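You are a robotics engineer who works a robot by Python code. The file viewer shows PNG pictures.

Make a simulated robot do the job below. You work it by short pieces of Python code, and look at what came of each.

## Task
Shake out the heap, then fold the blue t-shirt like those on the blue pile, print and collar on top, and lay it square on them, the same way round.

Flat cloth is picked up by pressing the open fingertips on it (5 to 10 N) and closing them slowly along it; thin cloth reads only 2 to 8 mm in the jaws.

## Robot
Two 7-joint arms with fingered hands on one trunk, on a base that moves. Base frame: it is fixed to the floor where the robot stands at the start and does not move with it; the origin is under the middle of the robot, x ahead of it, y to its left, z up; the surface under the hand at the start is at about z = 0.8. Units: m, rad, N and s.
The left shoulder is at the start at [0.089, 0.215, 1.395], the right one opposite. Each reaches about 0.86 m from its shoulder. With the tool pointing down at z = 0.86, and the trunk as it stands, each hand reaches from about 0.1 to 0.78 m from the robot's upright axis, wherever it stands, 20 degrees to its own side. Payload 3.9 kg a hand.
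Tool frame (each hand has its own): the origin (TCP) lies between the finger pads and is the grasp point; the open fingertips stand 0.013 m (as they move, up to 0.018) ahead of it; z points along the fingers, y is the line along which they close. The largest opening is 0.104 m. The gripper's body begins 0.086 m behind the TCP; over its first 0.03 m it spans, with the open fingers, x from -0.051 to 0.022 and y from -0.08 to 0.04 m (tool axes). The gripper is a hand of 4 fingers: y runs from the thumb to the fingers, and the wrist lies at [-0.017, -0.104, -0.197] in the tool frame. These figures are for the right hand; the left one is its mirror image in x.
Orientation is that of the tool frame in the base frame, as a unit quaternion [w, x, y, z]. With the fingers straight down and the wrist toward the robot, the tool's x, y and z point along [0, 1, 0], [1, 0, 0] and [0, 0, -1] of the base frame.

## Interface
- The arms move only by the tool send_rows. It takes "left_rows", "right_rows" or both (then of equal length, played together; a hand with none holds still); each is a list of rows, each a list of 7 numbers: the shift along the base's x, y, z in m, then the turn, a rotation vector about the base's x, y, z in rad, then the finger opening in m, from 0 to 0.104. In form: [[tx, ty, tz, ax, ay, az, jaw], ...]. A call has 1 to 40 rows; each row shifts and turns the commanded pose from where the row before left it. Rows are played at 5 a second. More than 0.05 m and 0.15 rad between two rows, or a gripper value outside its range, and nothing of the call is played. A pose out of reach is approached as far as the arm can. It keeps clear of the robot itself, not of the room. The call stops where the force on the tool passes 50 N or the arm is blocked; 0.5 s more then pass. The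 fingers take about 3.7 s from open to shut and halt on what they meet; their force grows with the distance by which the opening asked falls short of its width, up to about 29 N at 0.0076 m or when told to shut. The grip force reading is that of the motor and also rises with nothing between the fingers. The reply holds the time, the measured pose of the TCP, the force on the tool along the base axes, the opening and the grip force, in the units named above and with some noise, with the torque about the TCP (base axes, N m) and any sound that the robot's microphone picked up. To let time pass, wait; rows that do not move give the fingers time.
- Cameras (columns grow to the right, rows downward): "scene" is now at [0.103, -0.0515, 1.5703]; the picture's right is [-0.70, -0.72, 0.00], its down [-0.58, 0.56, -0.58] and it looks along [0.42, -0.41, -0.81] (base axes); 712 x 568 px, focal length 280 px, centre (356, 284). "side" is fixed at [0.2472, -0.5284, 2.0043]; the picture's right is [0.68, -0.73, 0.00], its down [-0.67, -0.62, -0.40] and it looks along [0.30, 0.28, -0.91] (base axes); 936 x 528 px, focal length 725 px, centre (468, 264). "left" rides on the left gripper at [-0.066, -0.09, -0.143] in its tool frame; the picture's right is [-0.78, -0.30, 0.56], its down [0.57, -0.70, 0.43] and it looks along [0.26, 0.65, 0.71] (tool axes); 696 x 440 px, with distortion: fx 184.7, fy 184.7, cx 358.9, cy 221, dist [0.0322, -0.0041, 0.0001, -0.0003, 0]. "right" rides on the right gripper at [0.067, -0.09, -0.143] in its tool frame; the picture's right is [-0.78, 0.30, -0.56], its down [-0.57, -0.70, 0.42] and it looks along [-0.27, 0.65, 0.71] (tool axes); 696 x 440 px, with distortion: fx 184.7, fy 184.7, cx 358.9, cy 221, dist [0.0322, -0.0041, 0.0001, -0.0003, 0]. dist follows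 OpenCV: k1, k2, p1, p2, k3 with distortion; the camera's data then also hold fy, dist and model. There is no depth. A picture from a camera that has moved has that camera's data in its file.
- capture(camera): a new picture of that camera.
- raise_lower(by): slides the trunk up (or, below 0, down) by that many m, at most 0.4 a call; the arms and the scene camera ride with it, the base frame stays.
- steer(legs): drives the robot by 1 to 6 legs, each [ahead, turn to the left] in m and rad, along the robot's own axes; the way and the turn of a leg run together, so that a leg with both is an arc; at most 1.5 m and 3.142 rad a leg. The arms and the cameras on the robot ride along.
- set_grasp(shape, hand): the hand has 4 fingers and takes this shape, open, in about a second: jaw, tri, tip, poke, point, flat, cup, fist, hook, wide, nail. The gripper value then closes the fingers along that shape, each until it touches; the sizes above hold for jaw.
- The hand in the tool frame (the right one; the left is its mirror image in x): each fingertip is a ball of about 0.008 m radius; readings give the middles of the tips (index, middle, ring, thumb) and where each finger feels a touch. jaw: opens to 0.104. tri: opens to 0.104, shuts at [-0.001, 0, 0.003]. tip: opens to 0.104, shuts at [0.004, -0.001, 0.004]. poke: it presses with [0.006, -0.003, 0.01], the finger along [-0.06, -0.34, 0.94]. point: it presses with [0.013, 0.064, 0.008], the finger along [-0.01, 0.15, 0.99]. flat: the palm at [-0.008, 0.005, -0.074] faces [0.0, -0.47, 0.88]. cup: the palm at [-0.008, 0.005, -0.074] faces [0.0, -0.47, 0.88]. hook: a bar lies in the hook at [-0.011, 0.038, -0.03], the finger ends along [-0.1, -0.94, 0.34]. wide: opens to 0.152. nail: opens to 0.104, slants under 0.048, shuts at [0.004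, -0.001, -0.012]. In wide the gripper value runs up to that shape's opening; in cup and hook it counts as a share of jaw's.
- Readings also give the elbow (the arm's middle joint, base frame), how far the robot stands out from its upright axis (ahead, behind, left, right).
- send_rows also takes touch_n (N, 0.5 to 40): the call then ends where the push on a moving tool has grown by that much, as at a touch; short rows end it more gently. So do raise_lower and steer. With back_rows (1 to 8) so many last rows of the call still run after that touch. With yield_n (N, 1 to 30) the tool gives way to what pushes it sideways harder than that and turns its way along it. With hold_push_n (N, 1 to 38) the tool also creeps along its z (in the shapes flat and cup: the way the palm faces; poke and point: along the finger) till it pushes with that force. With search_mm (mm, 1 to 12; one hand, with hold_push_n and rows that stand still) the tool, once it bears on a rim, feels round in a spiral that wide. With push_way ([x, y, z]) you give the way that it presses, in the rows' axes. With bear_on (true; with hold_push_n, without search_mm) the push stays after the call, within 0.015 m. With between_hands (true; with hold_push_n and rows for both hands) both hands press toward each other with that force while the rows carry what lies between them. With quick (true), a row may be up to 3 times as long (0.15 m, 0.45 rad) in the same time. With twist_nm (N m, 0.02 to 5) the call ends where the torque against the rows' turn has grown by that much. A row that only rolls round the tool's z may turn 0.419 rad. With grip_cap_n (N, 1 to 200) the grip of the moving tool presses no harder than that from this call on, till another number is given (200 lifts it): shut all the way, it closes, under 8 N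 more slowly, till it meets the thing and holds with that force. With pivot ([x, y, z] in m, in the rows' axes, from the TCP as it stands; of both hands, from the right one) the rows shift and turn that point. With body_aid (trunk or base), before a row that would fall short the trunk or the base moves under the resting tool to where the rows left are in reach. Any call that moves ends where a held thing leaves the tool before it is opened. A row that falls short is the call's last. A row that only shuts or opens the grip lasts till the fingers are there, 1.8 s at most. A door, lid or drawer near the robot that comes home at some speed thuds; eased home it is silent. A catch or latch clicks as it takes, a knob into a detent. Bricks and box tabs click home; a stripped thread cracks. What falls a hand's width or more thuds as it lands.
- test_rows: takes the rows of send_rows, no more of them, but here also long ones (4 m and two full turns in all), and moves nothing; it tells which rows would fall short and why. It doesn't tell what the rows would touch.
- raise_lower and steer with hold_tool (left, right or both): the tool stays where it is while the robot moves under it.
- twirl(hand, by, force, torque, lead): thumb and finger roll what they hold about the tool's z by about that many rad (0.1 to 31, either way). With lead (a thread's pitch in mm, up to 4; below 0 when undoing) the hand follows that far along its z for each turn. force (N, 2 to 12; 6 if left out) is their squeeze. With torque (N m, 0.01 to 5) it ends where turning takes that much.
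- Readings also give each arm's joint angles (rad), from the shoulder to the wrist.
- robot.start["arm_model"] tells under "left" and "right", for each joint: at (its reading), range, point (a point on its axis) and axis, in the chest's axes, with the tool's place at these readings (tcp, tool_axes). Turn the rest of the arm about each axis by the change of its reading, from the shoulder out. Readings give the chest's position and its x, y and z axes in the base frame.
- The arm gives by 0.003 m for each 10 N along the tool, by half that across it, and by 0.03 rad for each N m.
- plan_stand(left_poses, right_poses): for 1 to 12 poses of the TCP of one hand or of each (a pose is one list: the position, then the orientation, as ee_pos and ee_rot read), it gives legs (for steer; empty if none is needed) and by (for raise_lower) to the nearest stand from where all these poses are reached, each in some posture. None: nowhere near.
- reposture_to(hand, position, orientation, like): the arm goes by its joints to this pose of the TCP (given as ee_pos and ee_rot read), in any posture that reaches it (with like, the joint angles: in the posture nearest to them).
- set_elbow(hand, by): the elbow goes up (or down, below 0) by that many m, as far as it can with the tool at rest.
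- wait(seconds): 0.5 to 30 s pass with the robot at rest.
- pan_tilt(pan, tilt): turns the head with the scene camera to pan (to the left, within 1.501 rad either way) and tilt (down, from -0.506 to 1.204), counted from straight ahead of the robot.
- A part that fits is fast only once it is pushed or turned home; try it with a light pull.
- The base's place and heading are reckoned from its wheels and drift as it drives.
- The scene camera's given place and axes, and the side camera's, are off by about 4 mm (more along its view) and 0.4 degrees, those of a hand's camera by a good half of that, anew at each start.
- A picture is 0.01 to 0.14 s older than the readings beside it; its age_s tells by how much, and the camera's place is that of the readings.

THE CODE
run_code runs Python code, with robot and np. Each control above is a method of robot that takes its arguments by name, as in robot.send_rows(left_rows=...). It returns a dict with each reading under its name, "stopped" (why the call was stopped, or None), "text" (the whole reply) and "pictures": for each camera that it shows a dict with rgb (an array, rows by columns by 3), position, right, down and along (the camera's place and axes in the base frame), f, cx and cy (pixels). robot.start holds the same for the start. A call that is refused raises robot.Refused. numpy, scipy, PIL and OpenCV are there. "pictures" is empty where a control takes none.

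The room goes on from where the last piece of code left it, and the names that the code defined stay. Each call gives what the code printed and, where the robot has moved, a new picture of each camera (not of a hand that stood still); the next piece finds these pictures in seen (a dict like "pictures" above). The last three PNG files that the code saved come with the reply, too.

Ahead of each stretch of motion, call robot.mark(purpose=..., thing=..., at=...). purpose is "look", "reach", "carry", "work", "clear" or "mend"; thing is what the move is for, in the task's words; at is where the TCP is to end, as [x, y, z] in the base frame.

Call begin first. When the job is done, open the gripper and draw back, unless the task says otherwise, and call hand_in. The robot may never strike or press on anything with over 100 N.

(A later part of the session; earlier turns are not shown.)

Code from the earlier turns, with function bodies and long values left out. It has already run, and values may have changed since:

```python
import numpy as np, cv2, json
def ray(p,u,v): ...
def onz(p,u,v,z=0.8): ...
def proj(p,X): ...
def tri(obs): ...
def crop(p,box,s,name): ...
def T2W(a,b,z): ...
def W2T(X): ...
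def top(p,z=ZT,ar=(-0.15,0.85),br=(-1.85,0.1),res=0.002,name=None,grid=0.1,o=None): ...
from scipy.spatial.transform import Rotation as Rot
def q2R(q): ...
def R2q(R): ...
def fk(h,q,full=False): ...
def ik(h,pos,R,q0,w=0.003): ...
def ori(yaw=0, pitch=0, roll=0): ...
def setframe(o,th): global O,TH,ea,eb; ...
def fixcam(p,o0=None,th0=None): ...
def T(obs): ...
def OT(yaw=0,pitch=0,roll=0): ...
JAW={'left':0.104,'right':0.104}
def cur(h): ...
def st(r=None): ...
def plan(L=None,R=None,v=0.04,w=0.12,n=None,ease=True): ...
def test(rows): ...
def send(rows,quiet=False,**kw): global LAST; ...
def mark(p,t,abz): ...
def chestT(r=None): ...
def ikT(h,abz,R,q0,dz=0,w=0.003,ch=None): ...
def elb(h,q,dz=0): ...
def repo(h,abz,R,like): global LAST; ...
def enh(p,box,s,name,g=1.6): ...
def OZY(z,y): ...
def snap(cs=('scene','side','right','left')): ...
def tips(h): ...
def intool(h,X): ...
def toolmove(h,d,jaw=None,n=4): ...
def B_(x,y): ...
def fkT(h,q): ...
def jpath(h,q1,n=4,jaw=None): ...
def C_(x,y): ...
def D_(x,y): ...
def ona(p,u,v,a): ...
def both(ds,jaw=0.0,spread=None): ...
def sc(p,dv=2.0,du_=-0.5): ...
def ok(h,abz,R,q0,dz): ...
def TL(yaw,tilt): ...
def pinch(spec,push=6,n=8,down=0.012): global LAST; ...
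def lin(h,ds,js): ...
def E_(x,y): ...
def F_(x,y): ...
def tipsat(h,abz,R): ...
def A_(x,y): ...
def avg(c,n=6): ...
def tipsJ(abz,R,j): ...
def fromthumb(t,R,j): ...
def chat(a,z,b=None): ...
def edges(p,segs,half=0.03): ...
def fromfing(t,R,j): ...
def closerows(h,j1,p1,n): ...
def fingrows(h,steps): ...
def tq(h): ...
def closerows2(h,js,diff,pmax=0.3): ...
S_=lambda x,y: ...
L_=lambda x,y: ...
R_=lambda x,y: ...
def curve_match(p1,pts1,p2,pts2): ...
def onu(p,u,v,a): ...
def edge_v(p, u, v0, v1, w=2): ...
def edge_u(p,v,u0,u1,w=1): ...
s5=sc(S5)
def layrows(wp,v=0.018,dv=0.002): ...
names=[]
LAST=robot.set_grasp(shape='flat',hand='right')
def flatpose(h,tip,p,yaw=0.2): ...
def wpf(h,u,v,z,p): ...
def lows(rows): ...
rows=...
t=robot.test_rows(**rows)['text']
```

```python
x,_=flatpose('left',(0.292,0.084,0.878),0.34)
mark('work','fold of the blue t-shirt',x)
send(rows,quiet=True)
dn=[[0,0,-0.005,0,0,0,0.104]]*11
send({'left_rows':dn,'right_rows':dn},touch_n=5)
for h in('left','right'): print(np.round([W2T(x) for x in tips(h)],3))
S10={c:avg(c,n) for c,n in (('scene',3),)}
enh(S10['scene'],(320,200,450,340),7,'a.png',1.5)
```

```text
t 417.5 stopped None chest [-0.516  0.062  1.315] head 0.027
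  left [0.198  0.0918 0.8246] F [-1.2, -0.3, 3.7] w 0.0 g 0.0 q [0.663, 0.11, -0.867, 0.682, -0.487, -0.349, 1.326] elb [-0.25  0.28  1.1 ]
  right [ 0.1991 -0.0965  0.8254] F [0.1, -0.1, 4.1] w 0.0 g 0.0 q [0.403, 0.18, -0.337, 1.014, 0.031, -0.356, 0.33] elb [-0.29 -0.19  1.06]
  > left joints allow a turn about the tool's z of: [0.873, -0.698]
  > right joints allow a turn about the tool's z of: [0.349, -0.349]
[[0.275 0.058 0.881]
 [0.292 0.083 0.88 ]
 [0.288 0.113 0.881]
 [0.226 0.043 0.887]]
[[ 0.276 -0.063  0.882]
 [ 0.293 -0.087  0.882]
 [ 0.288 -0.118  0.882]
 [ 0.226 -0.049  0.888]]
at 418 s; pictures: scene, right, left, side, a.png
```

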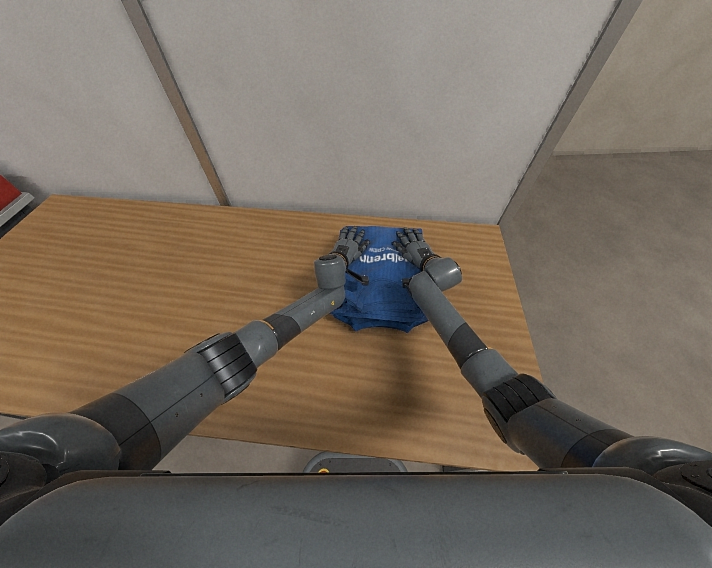

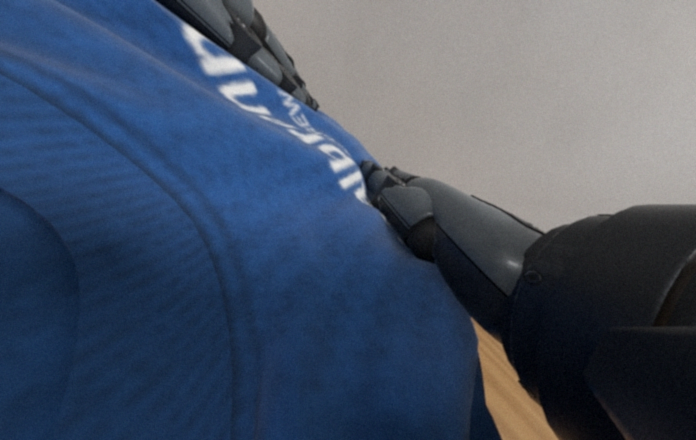

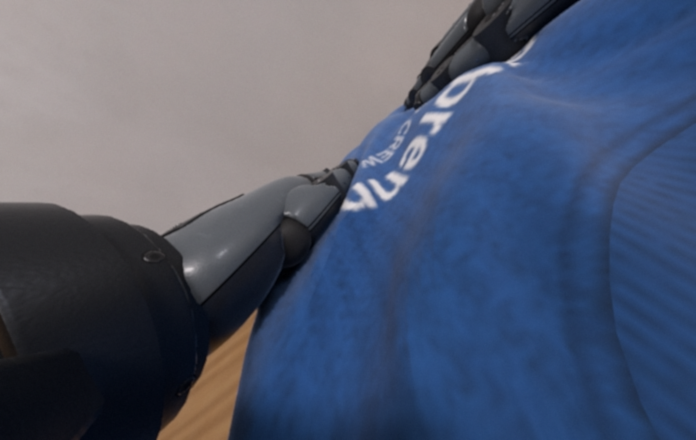

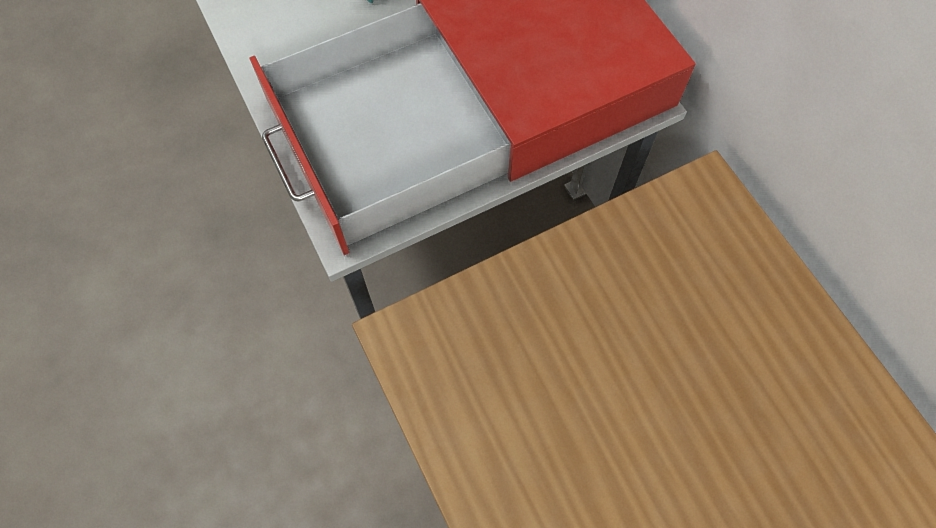

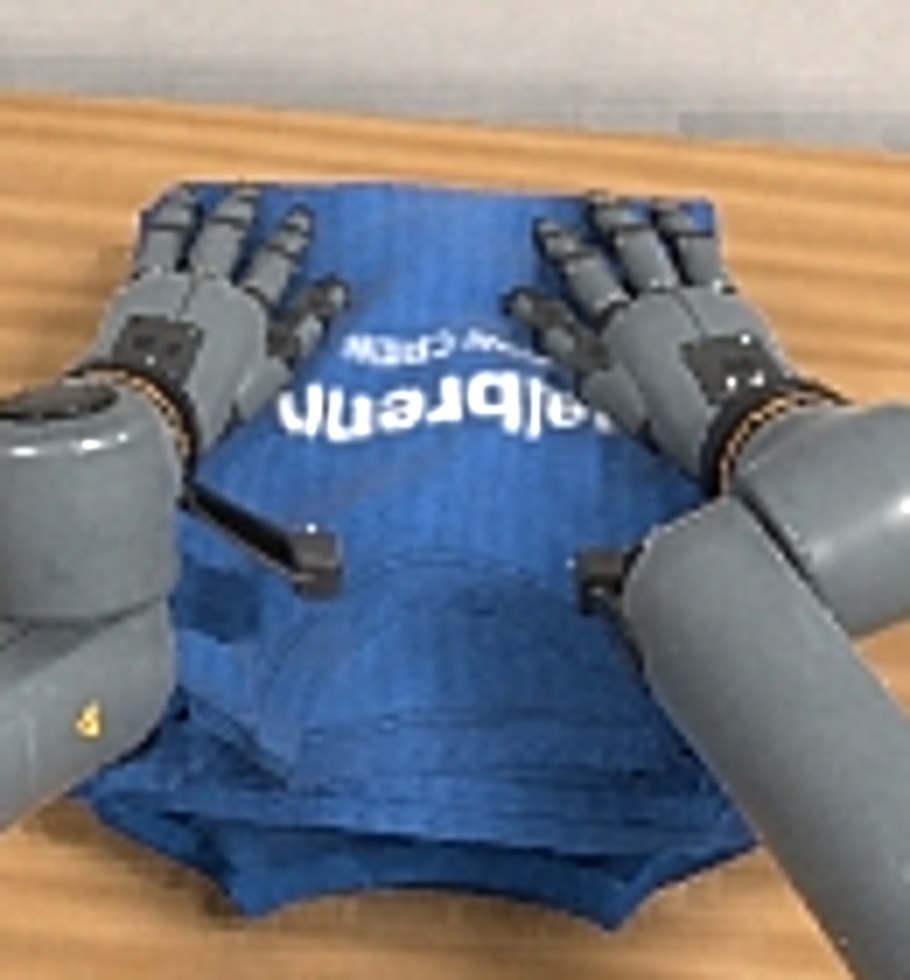

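```python
xe,_=flatpose('left',(-0.03,0.21,1.07),0.6)
mark('clear','folded blue t-shirt',xe)
rows=plan(L=[wpf('left',0.292,0.084,0.915,0.34),wpf('left',0.27,0.095,0.97,0.37),wpf('left',0.13,0.16,1.04,0.5),wpf('left',-0.03,0.21,1.07,0.6)],
          R=[wpf('right',0.292,-0.089,0.915,0.34),wpf('right',0.27,-0.10,0.97,0.37),wpf('right',0.13,-0.165,1.04,0.5),wpf('right',-0.03,-0.215,1.07,0.6)],v=0.028,w=0.07)
lows(rows)
t=robot.test_rows(**rows)['text'];print(len(rows['left_rows']),t[:200])
if 'every row' in t: send(rows)
S11={c:avg(c,n) for c,n in (('scene',8),('left',4),('right',4))}
s11=sc(S11['scene'])
enh(S11['scene'],(320,210,450,340),8,'a.png',1.5)
enh(S11['left'],(330,130,696,440),3,'b.png',1.6)
enh(S11['right'],(20,130,386,440),3,'c.png',1.6)
```

```text
left lowest z (cam,wrist,palm,thumb,tip) [0.92  0.941 0.902 0.889 0.881] end [[-0.272, 0.18, 1.042], [-0.296, 0.27, 1.054], [-0.142, 0.23, 1.054], [-0.096, 0.168, 1.056], [-0.03, 0.21, 1.062]]
right lowest z (cam,wrist,palm,thumb,tip) [0.92  0.941 0.902 0.89  0.882] end [[-0.272, -0.185, 1.042], [-0.296, -0.275, 1.054], [-0.142, -0.235, 1.054], [-0.096, -0.173, 1.056], [-0.03, -0.215, 1.062]]
17 every row is in reach
left fingertips at the last pose, as now bent (base frame): [[0.32, -1.305, 1.068], [0.343, -1.286, 1.069], [0.348, -1.257, 1.067], [0.269, -1.306, 1.062]]
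right fingertips at th
t 421.6 stopped None chest [-0.514  0.062  1.315] head 0.027
  left [-0.1054  0.2141  0.9918] F [0.0, 0.3, 0.1] w 0.0961 g 0.0 q [-0.468, 0.869, -0.634, 2.307, -0.925, -0.571, 1.41] elb [-0.56  0.49  1.13]
  right [-0.1064 -0.2199  0.991 ] F [-0.1, -0.2, 0.0] w 0.0 g 0.0 q [-0.843, 0.56, -0.091, 2.41, 0.145, -0.244, 0.262] elb [-0.64 -0.29  1.14]
  > left joints allow a turn about the tool's z of: [5.934, -1.396]
  > right joints allow a turn about the tool's z of: [0.524, -4.189]
at 422 s; pictures: scene, right, left, side, a.png, b.png, c.png
```

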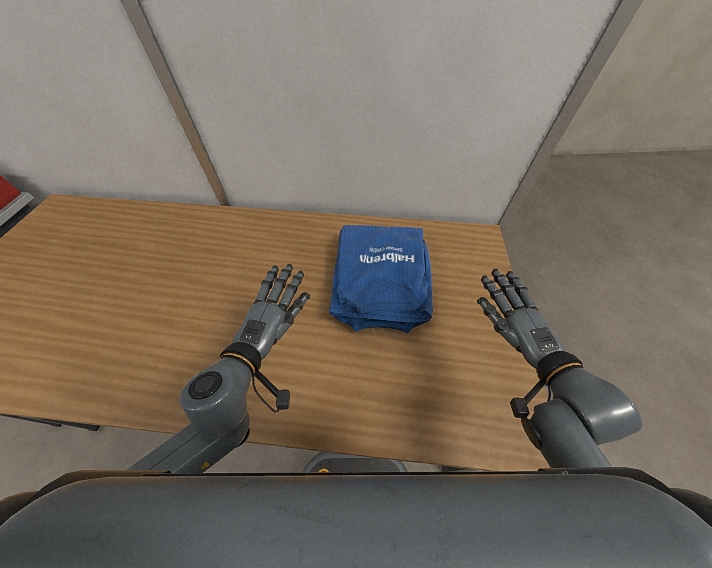

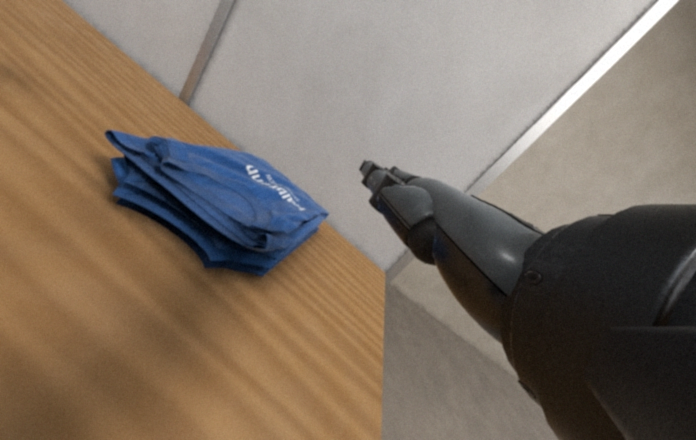

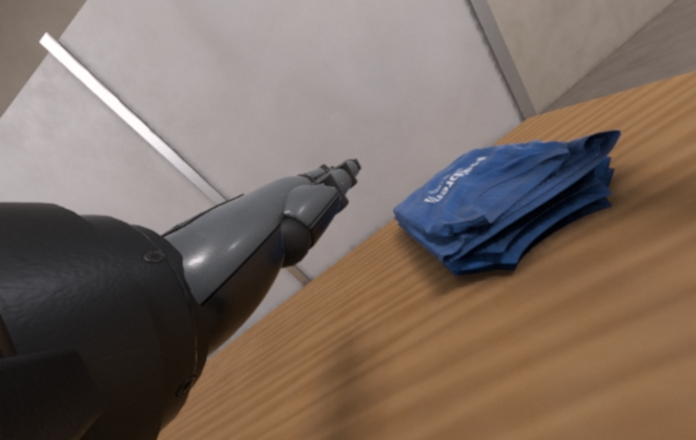

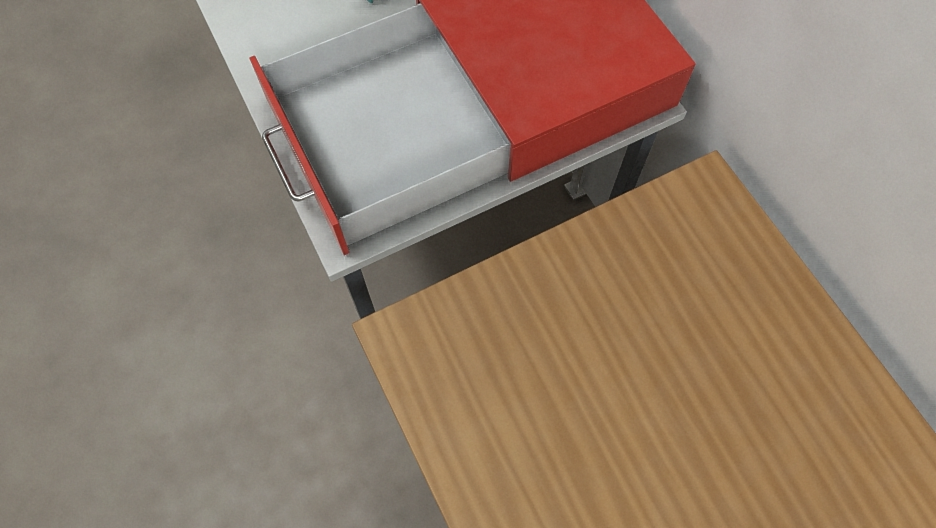

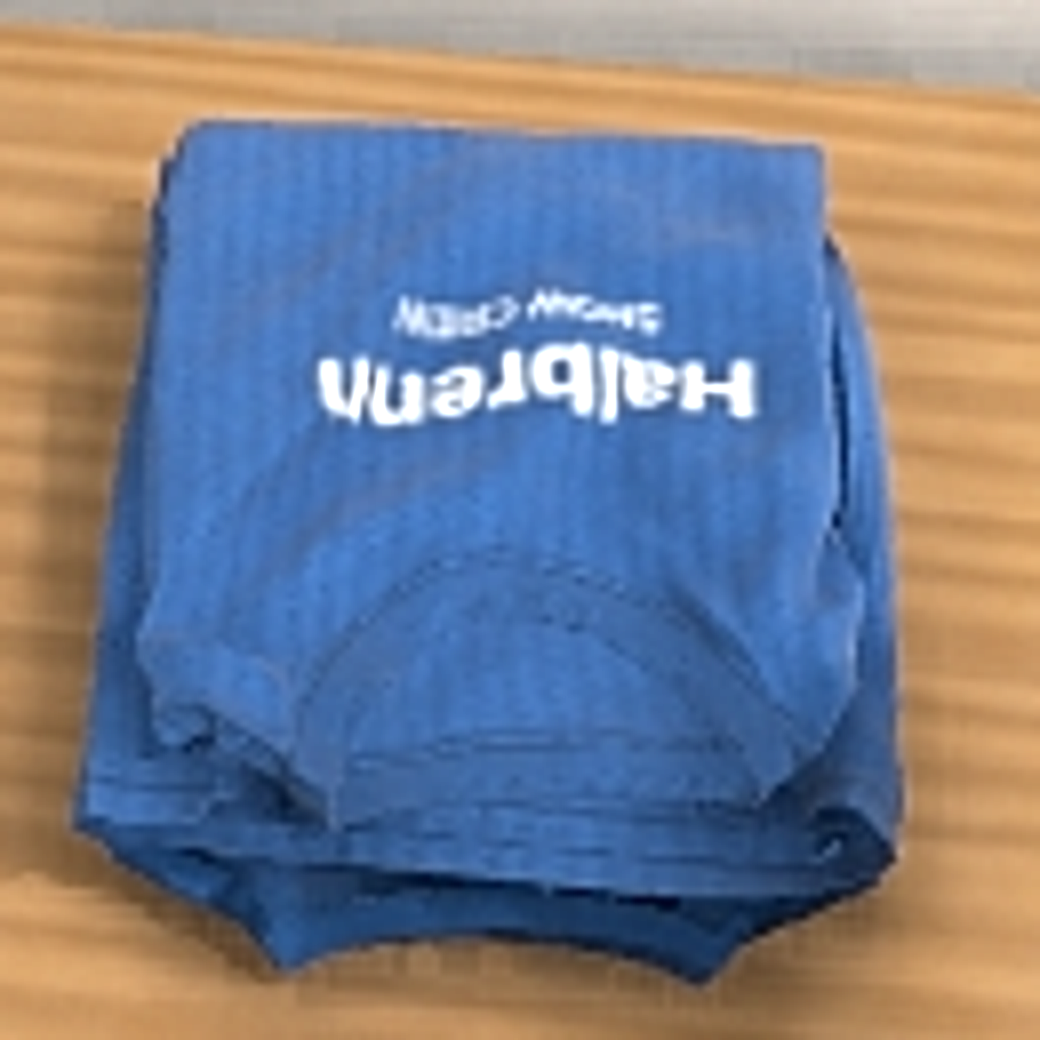

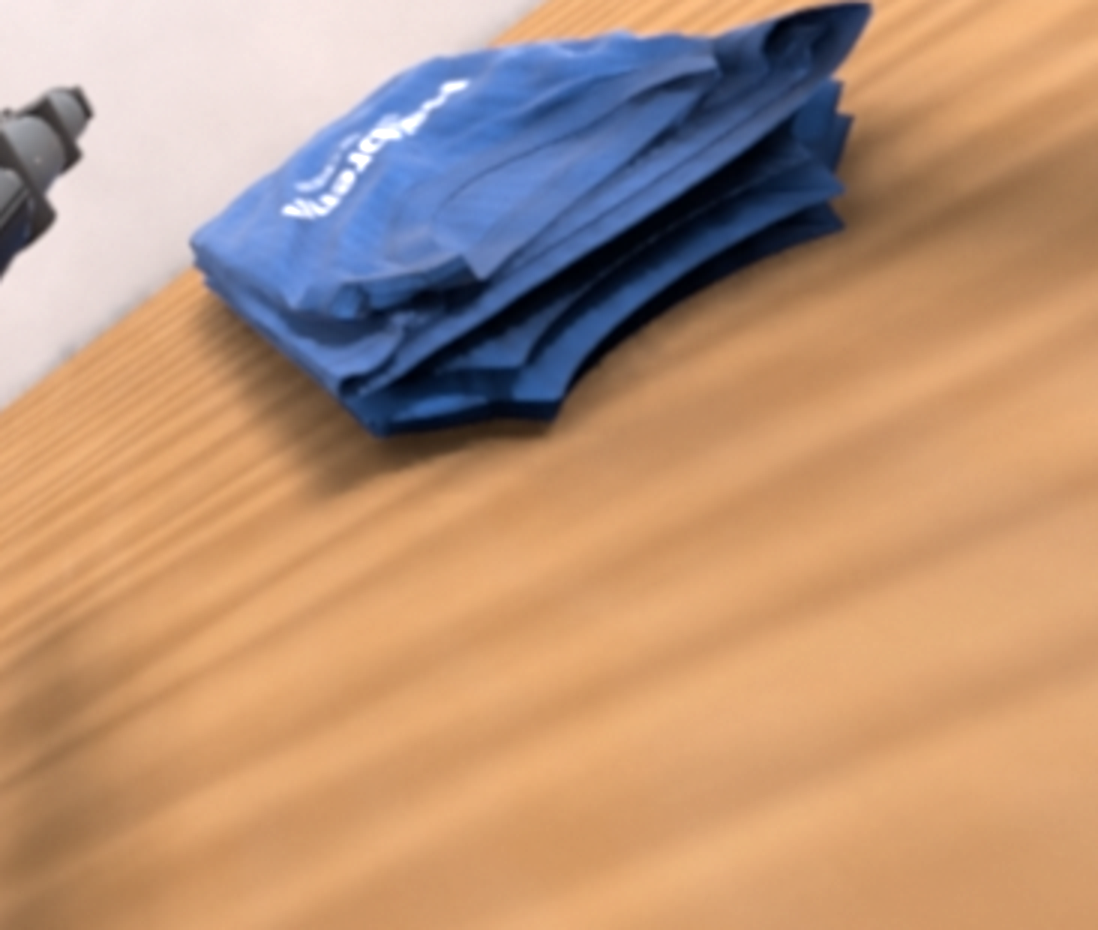

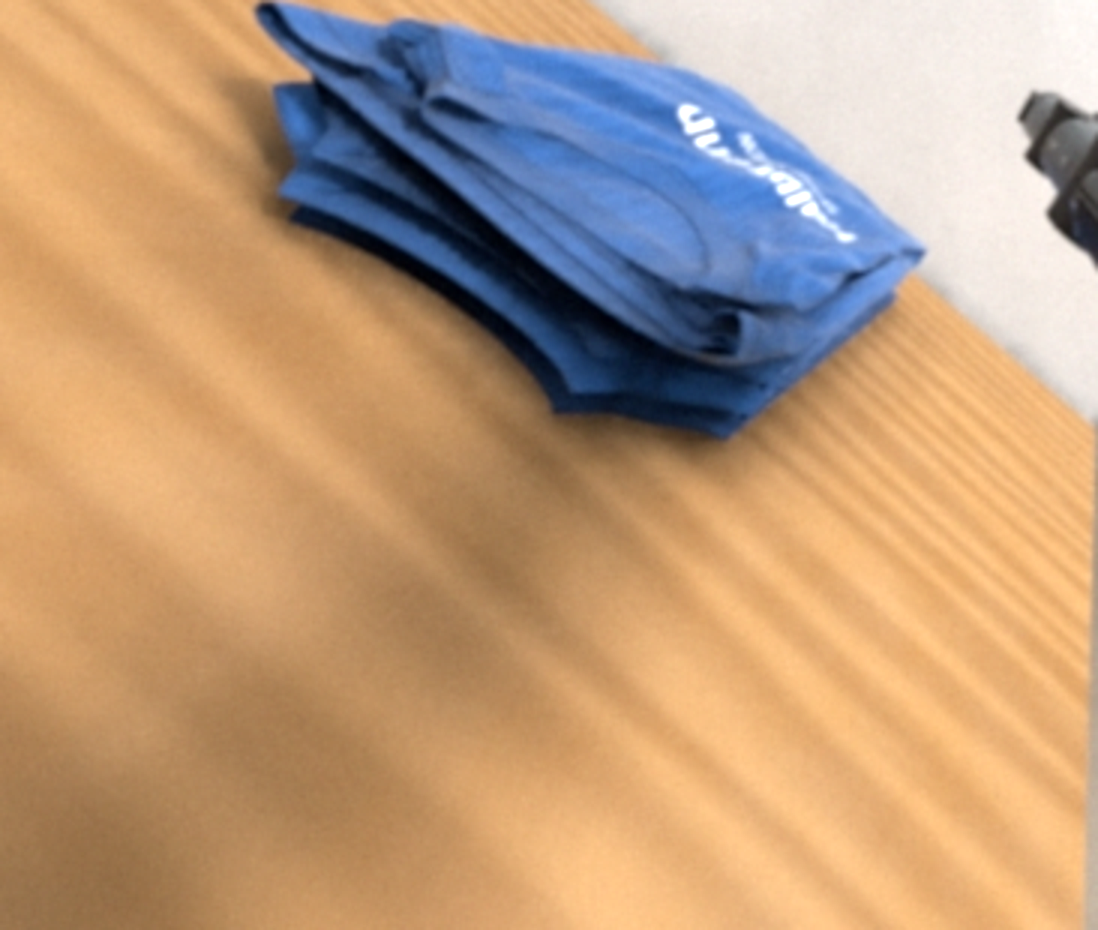

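```python
Lc,Rc=S11['left'],S11['right']
S_=lambda x,y:(s11,320+x/8,210+y/8)
L_=lambda x,y:(Lc,330+x/3,130+y/3)
R_=lambda x,y:(Rc,20+x/3,130+y/3)
C={}
C['far L']=T([S_(190,125),L_(192,240)]);C['far R']=T([S_(822,147),R_(925,252)])
C['near L']=T([S_(76,822),L_(342,392),R_(260,10)]);C['near R']=T([S_(895,860),L_(868,6),R_(742,352)])
for k,v in C.items(): print(k,v)
print('H',T([S_(727,390),L_(455,90),R_(838,235)]),'n',T([S_(340,392),L_(297,210),R_(690,118)]))
P=np.array([C[k][0] for k in('far L','far R','near R','near L')])
print('centre',P.mean(0),'length',P[:2,0].mean()-P[2:,0].mean(),'width',(P[0,1]-P[1,1]+P[3,1]-P[2,1])/2,'yaw deg',np.degrees(np.arctan2(P[:2,1].mean()-P[2:,1].mean(),P[:2,0].mean()-P[2:,0].mean())))
far=np.array([(190,125),(300,120),(420,124),(560,135),(680,140),(822,147)])/8+[320,210]
curve_match(Lc,[(330+x/3,130+y/3) for x,y in [(235,195),(280,163),(335,120),(395,75)]],s11,far)
curve_match(Rc,[(20+x/3,130+y/3) for x,y in [(740,97),(800,145),(860,197)]],s11,far)
print('pile neck pts now/before',np.round(W2T(onz(s11,320+288/8,210+970/8,0.815)),3),np.round(W2T(onz(s5,300+243/4.4,90+1063/4.4,0.815)),3))
```

```text
far L (array([0.302, 0.117, 0.882]), [array([1.3, 0.6]), array([-1.4,  0.5])])
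far R (array([ 0.305, -0.139,  0.875]), [array([0., 0.]), array([-0., -0.])])
near L (array([-0.019,  0.14 ,  0.87 ]), [array([1.4, 0. ]), array([-2.2,  0.4]), array([-2.1, -0.3])])
near R (array([-0.037, -0.125,  0.886]), [array([1.5, 0.4]), array([-6. , -0.1]), array([-3.3,  1.1])])
H (array([ 0.151, -0.089,  0.892]), [array([1.8, 1.5]), array([-3. ,  1.2]), array([ 0.2, -0.6])]) n (array([0.152, 0.054, 0.892]), [array([1.5, 0.2]), array([-0.9,  1.2]), array([-0.2, -0.9])])
centre [ 0.13775 -0.00175  0.87825] length 0.3315 width 0.2605 yaw deg -3.1941887645005145
(408.3333333333333, 195.0) [  0.  365.9 225.3] [0.299 0.049 0.89 ]
(423.3333333333333, 184.33333333333334) [1.000e-01 3.832e+02 2.263e+02] [ 0.3   -0.008  0.886]
(441.6666666666667, 170.0) [1.000e-01 4.042e+02 2.275e+02] [ 0.296 -0.076  0.886]
(461.66666666666663, 155.0) [  4.  422.8 228.4] [ 0.286 -0.138  0.889]
(266.66666666666663, 162.33333333333334) [2.000e-01 3.476e+02 2.255e+02] [0.308 0.109 0.88 ]
(286.6666666666667, 178.33333333333334) [1.000e-01 3.704e+02 2.254e+02] [0.311 0.033 0.879]
(306.6666666666667, 195.66666666666669) [  0.  395.5 227.1] [ 0.307 -0.049  0.877]
pile neck pts now/before [-0.044  0.072  0.815] [-0.045  0.074  0.815]
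at 422 s; pictures: none, as the robot has not moved
```

Request:
hand_in()

```text
Handed in.
```

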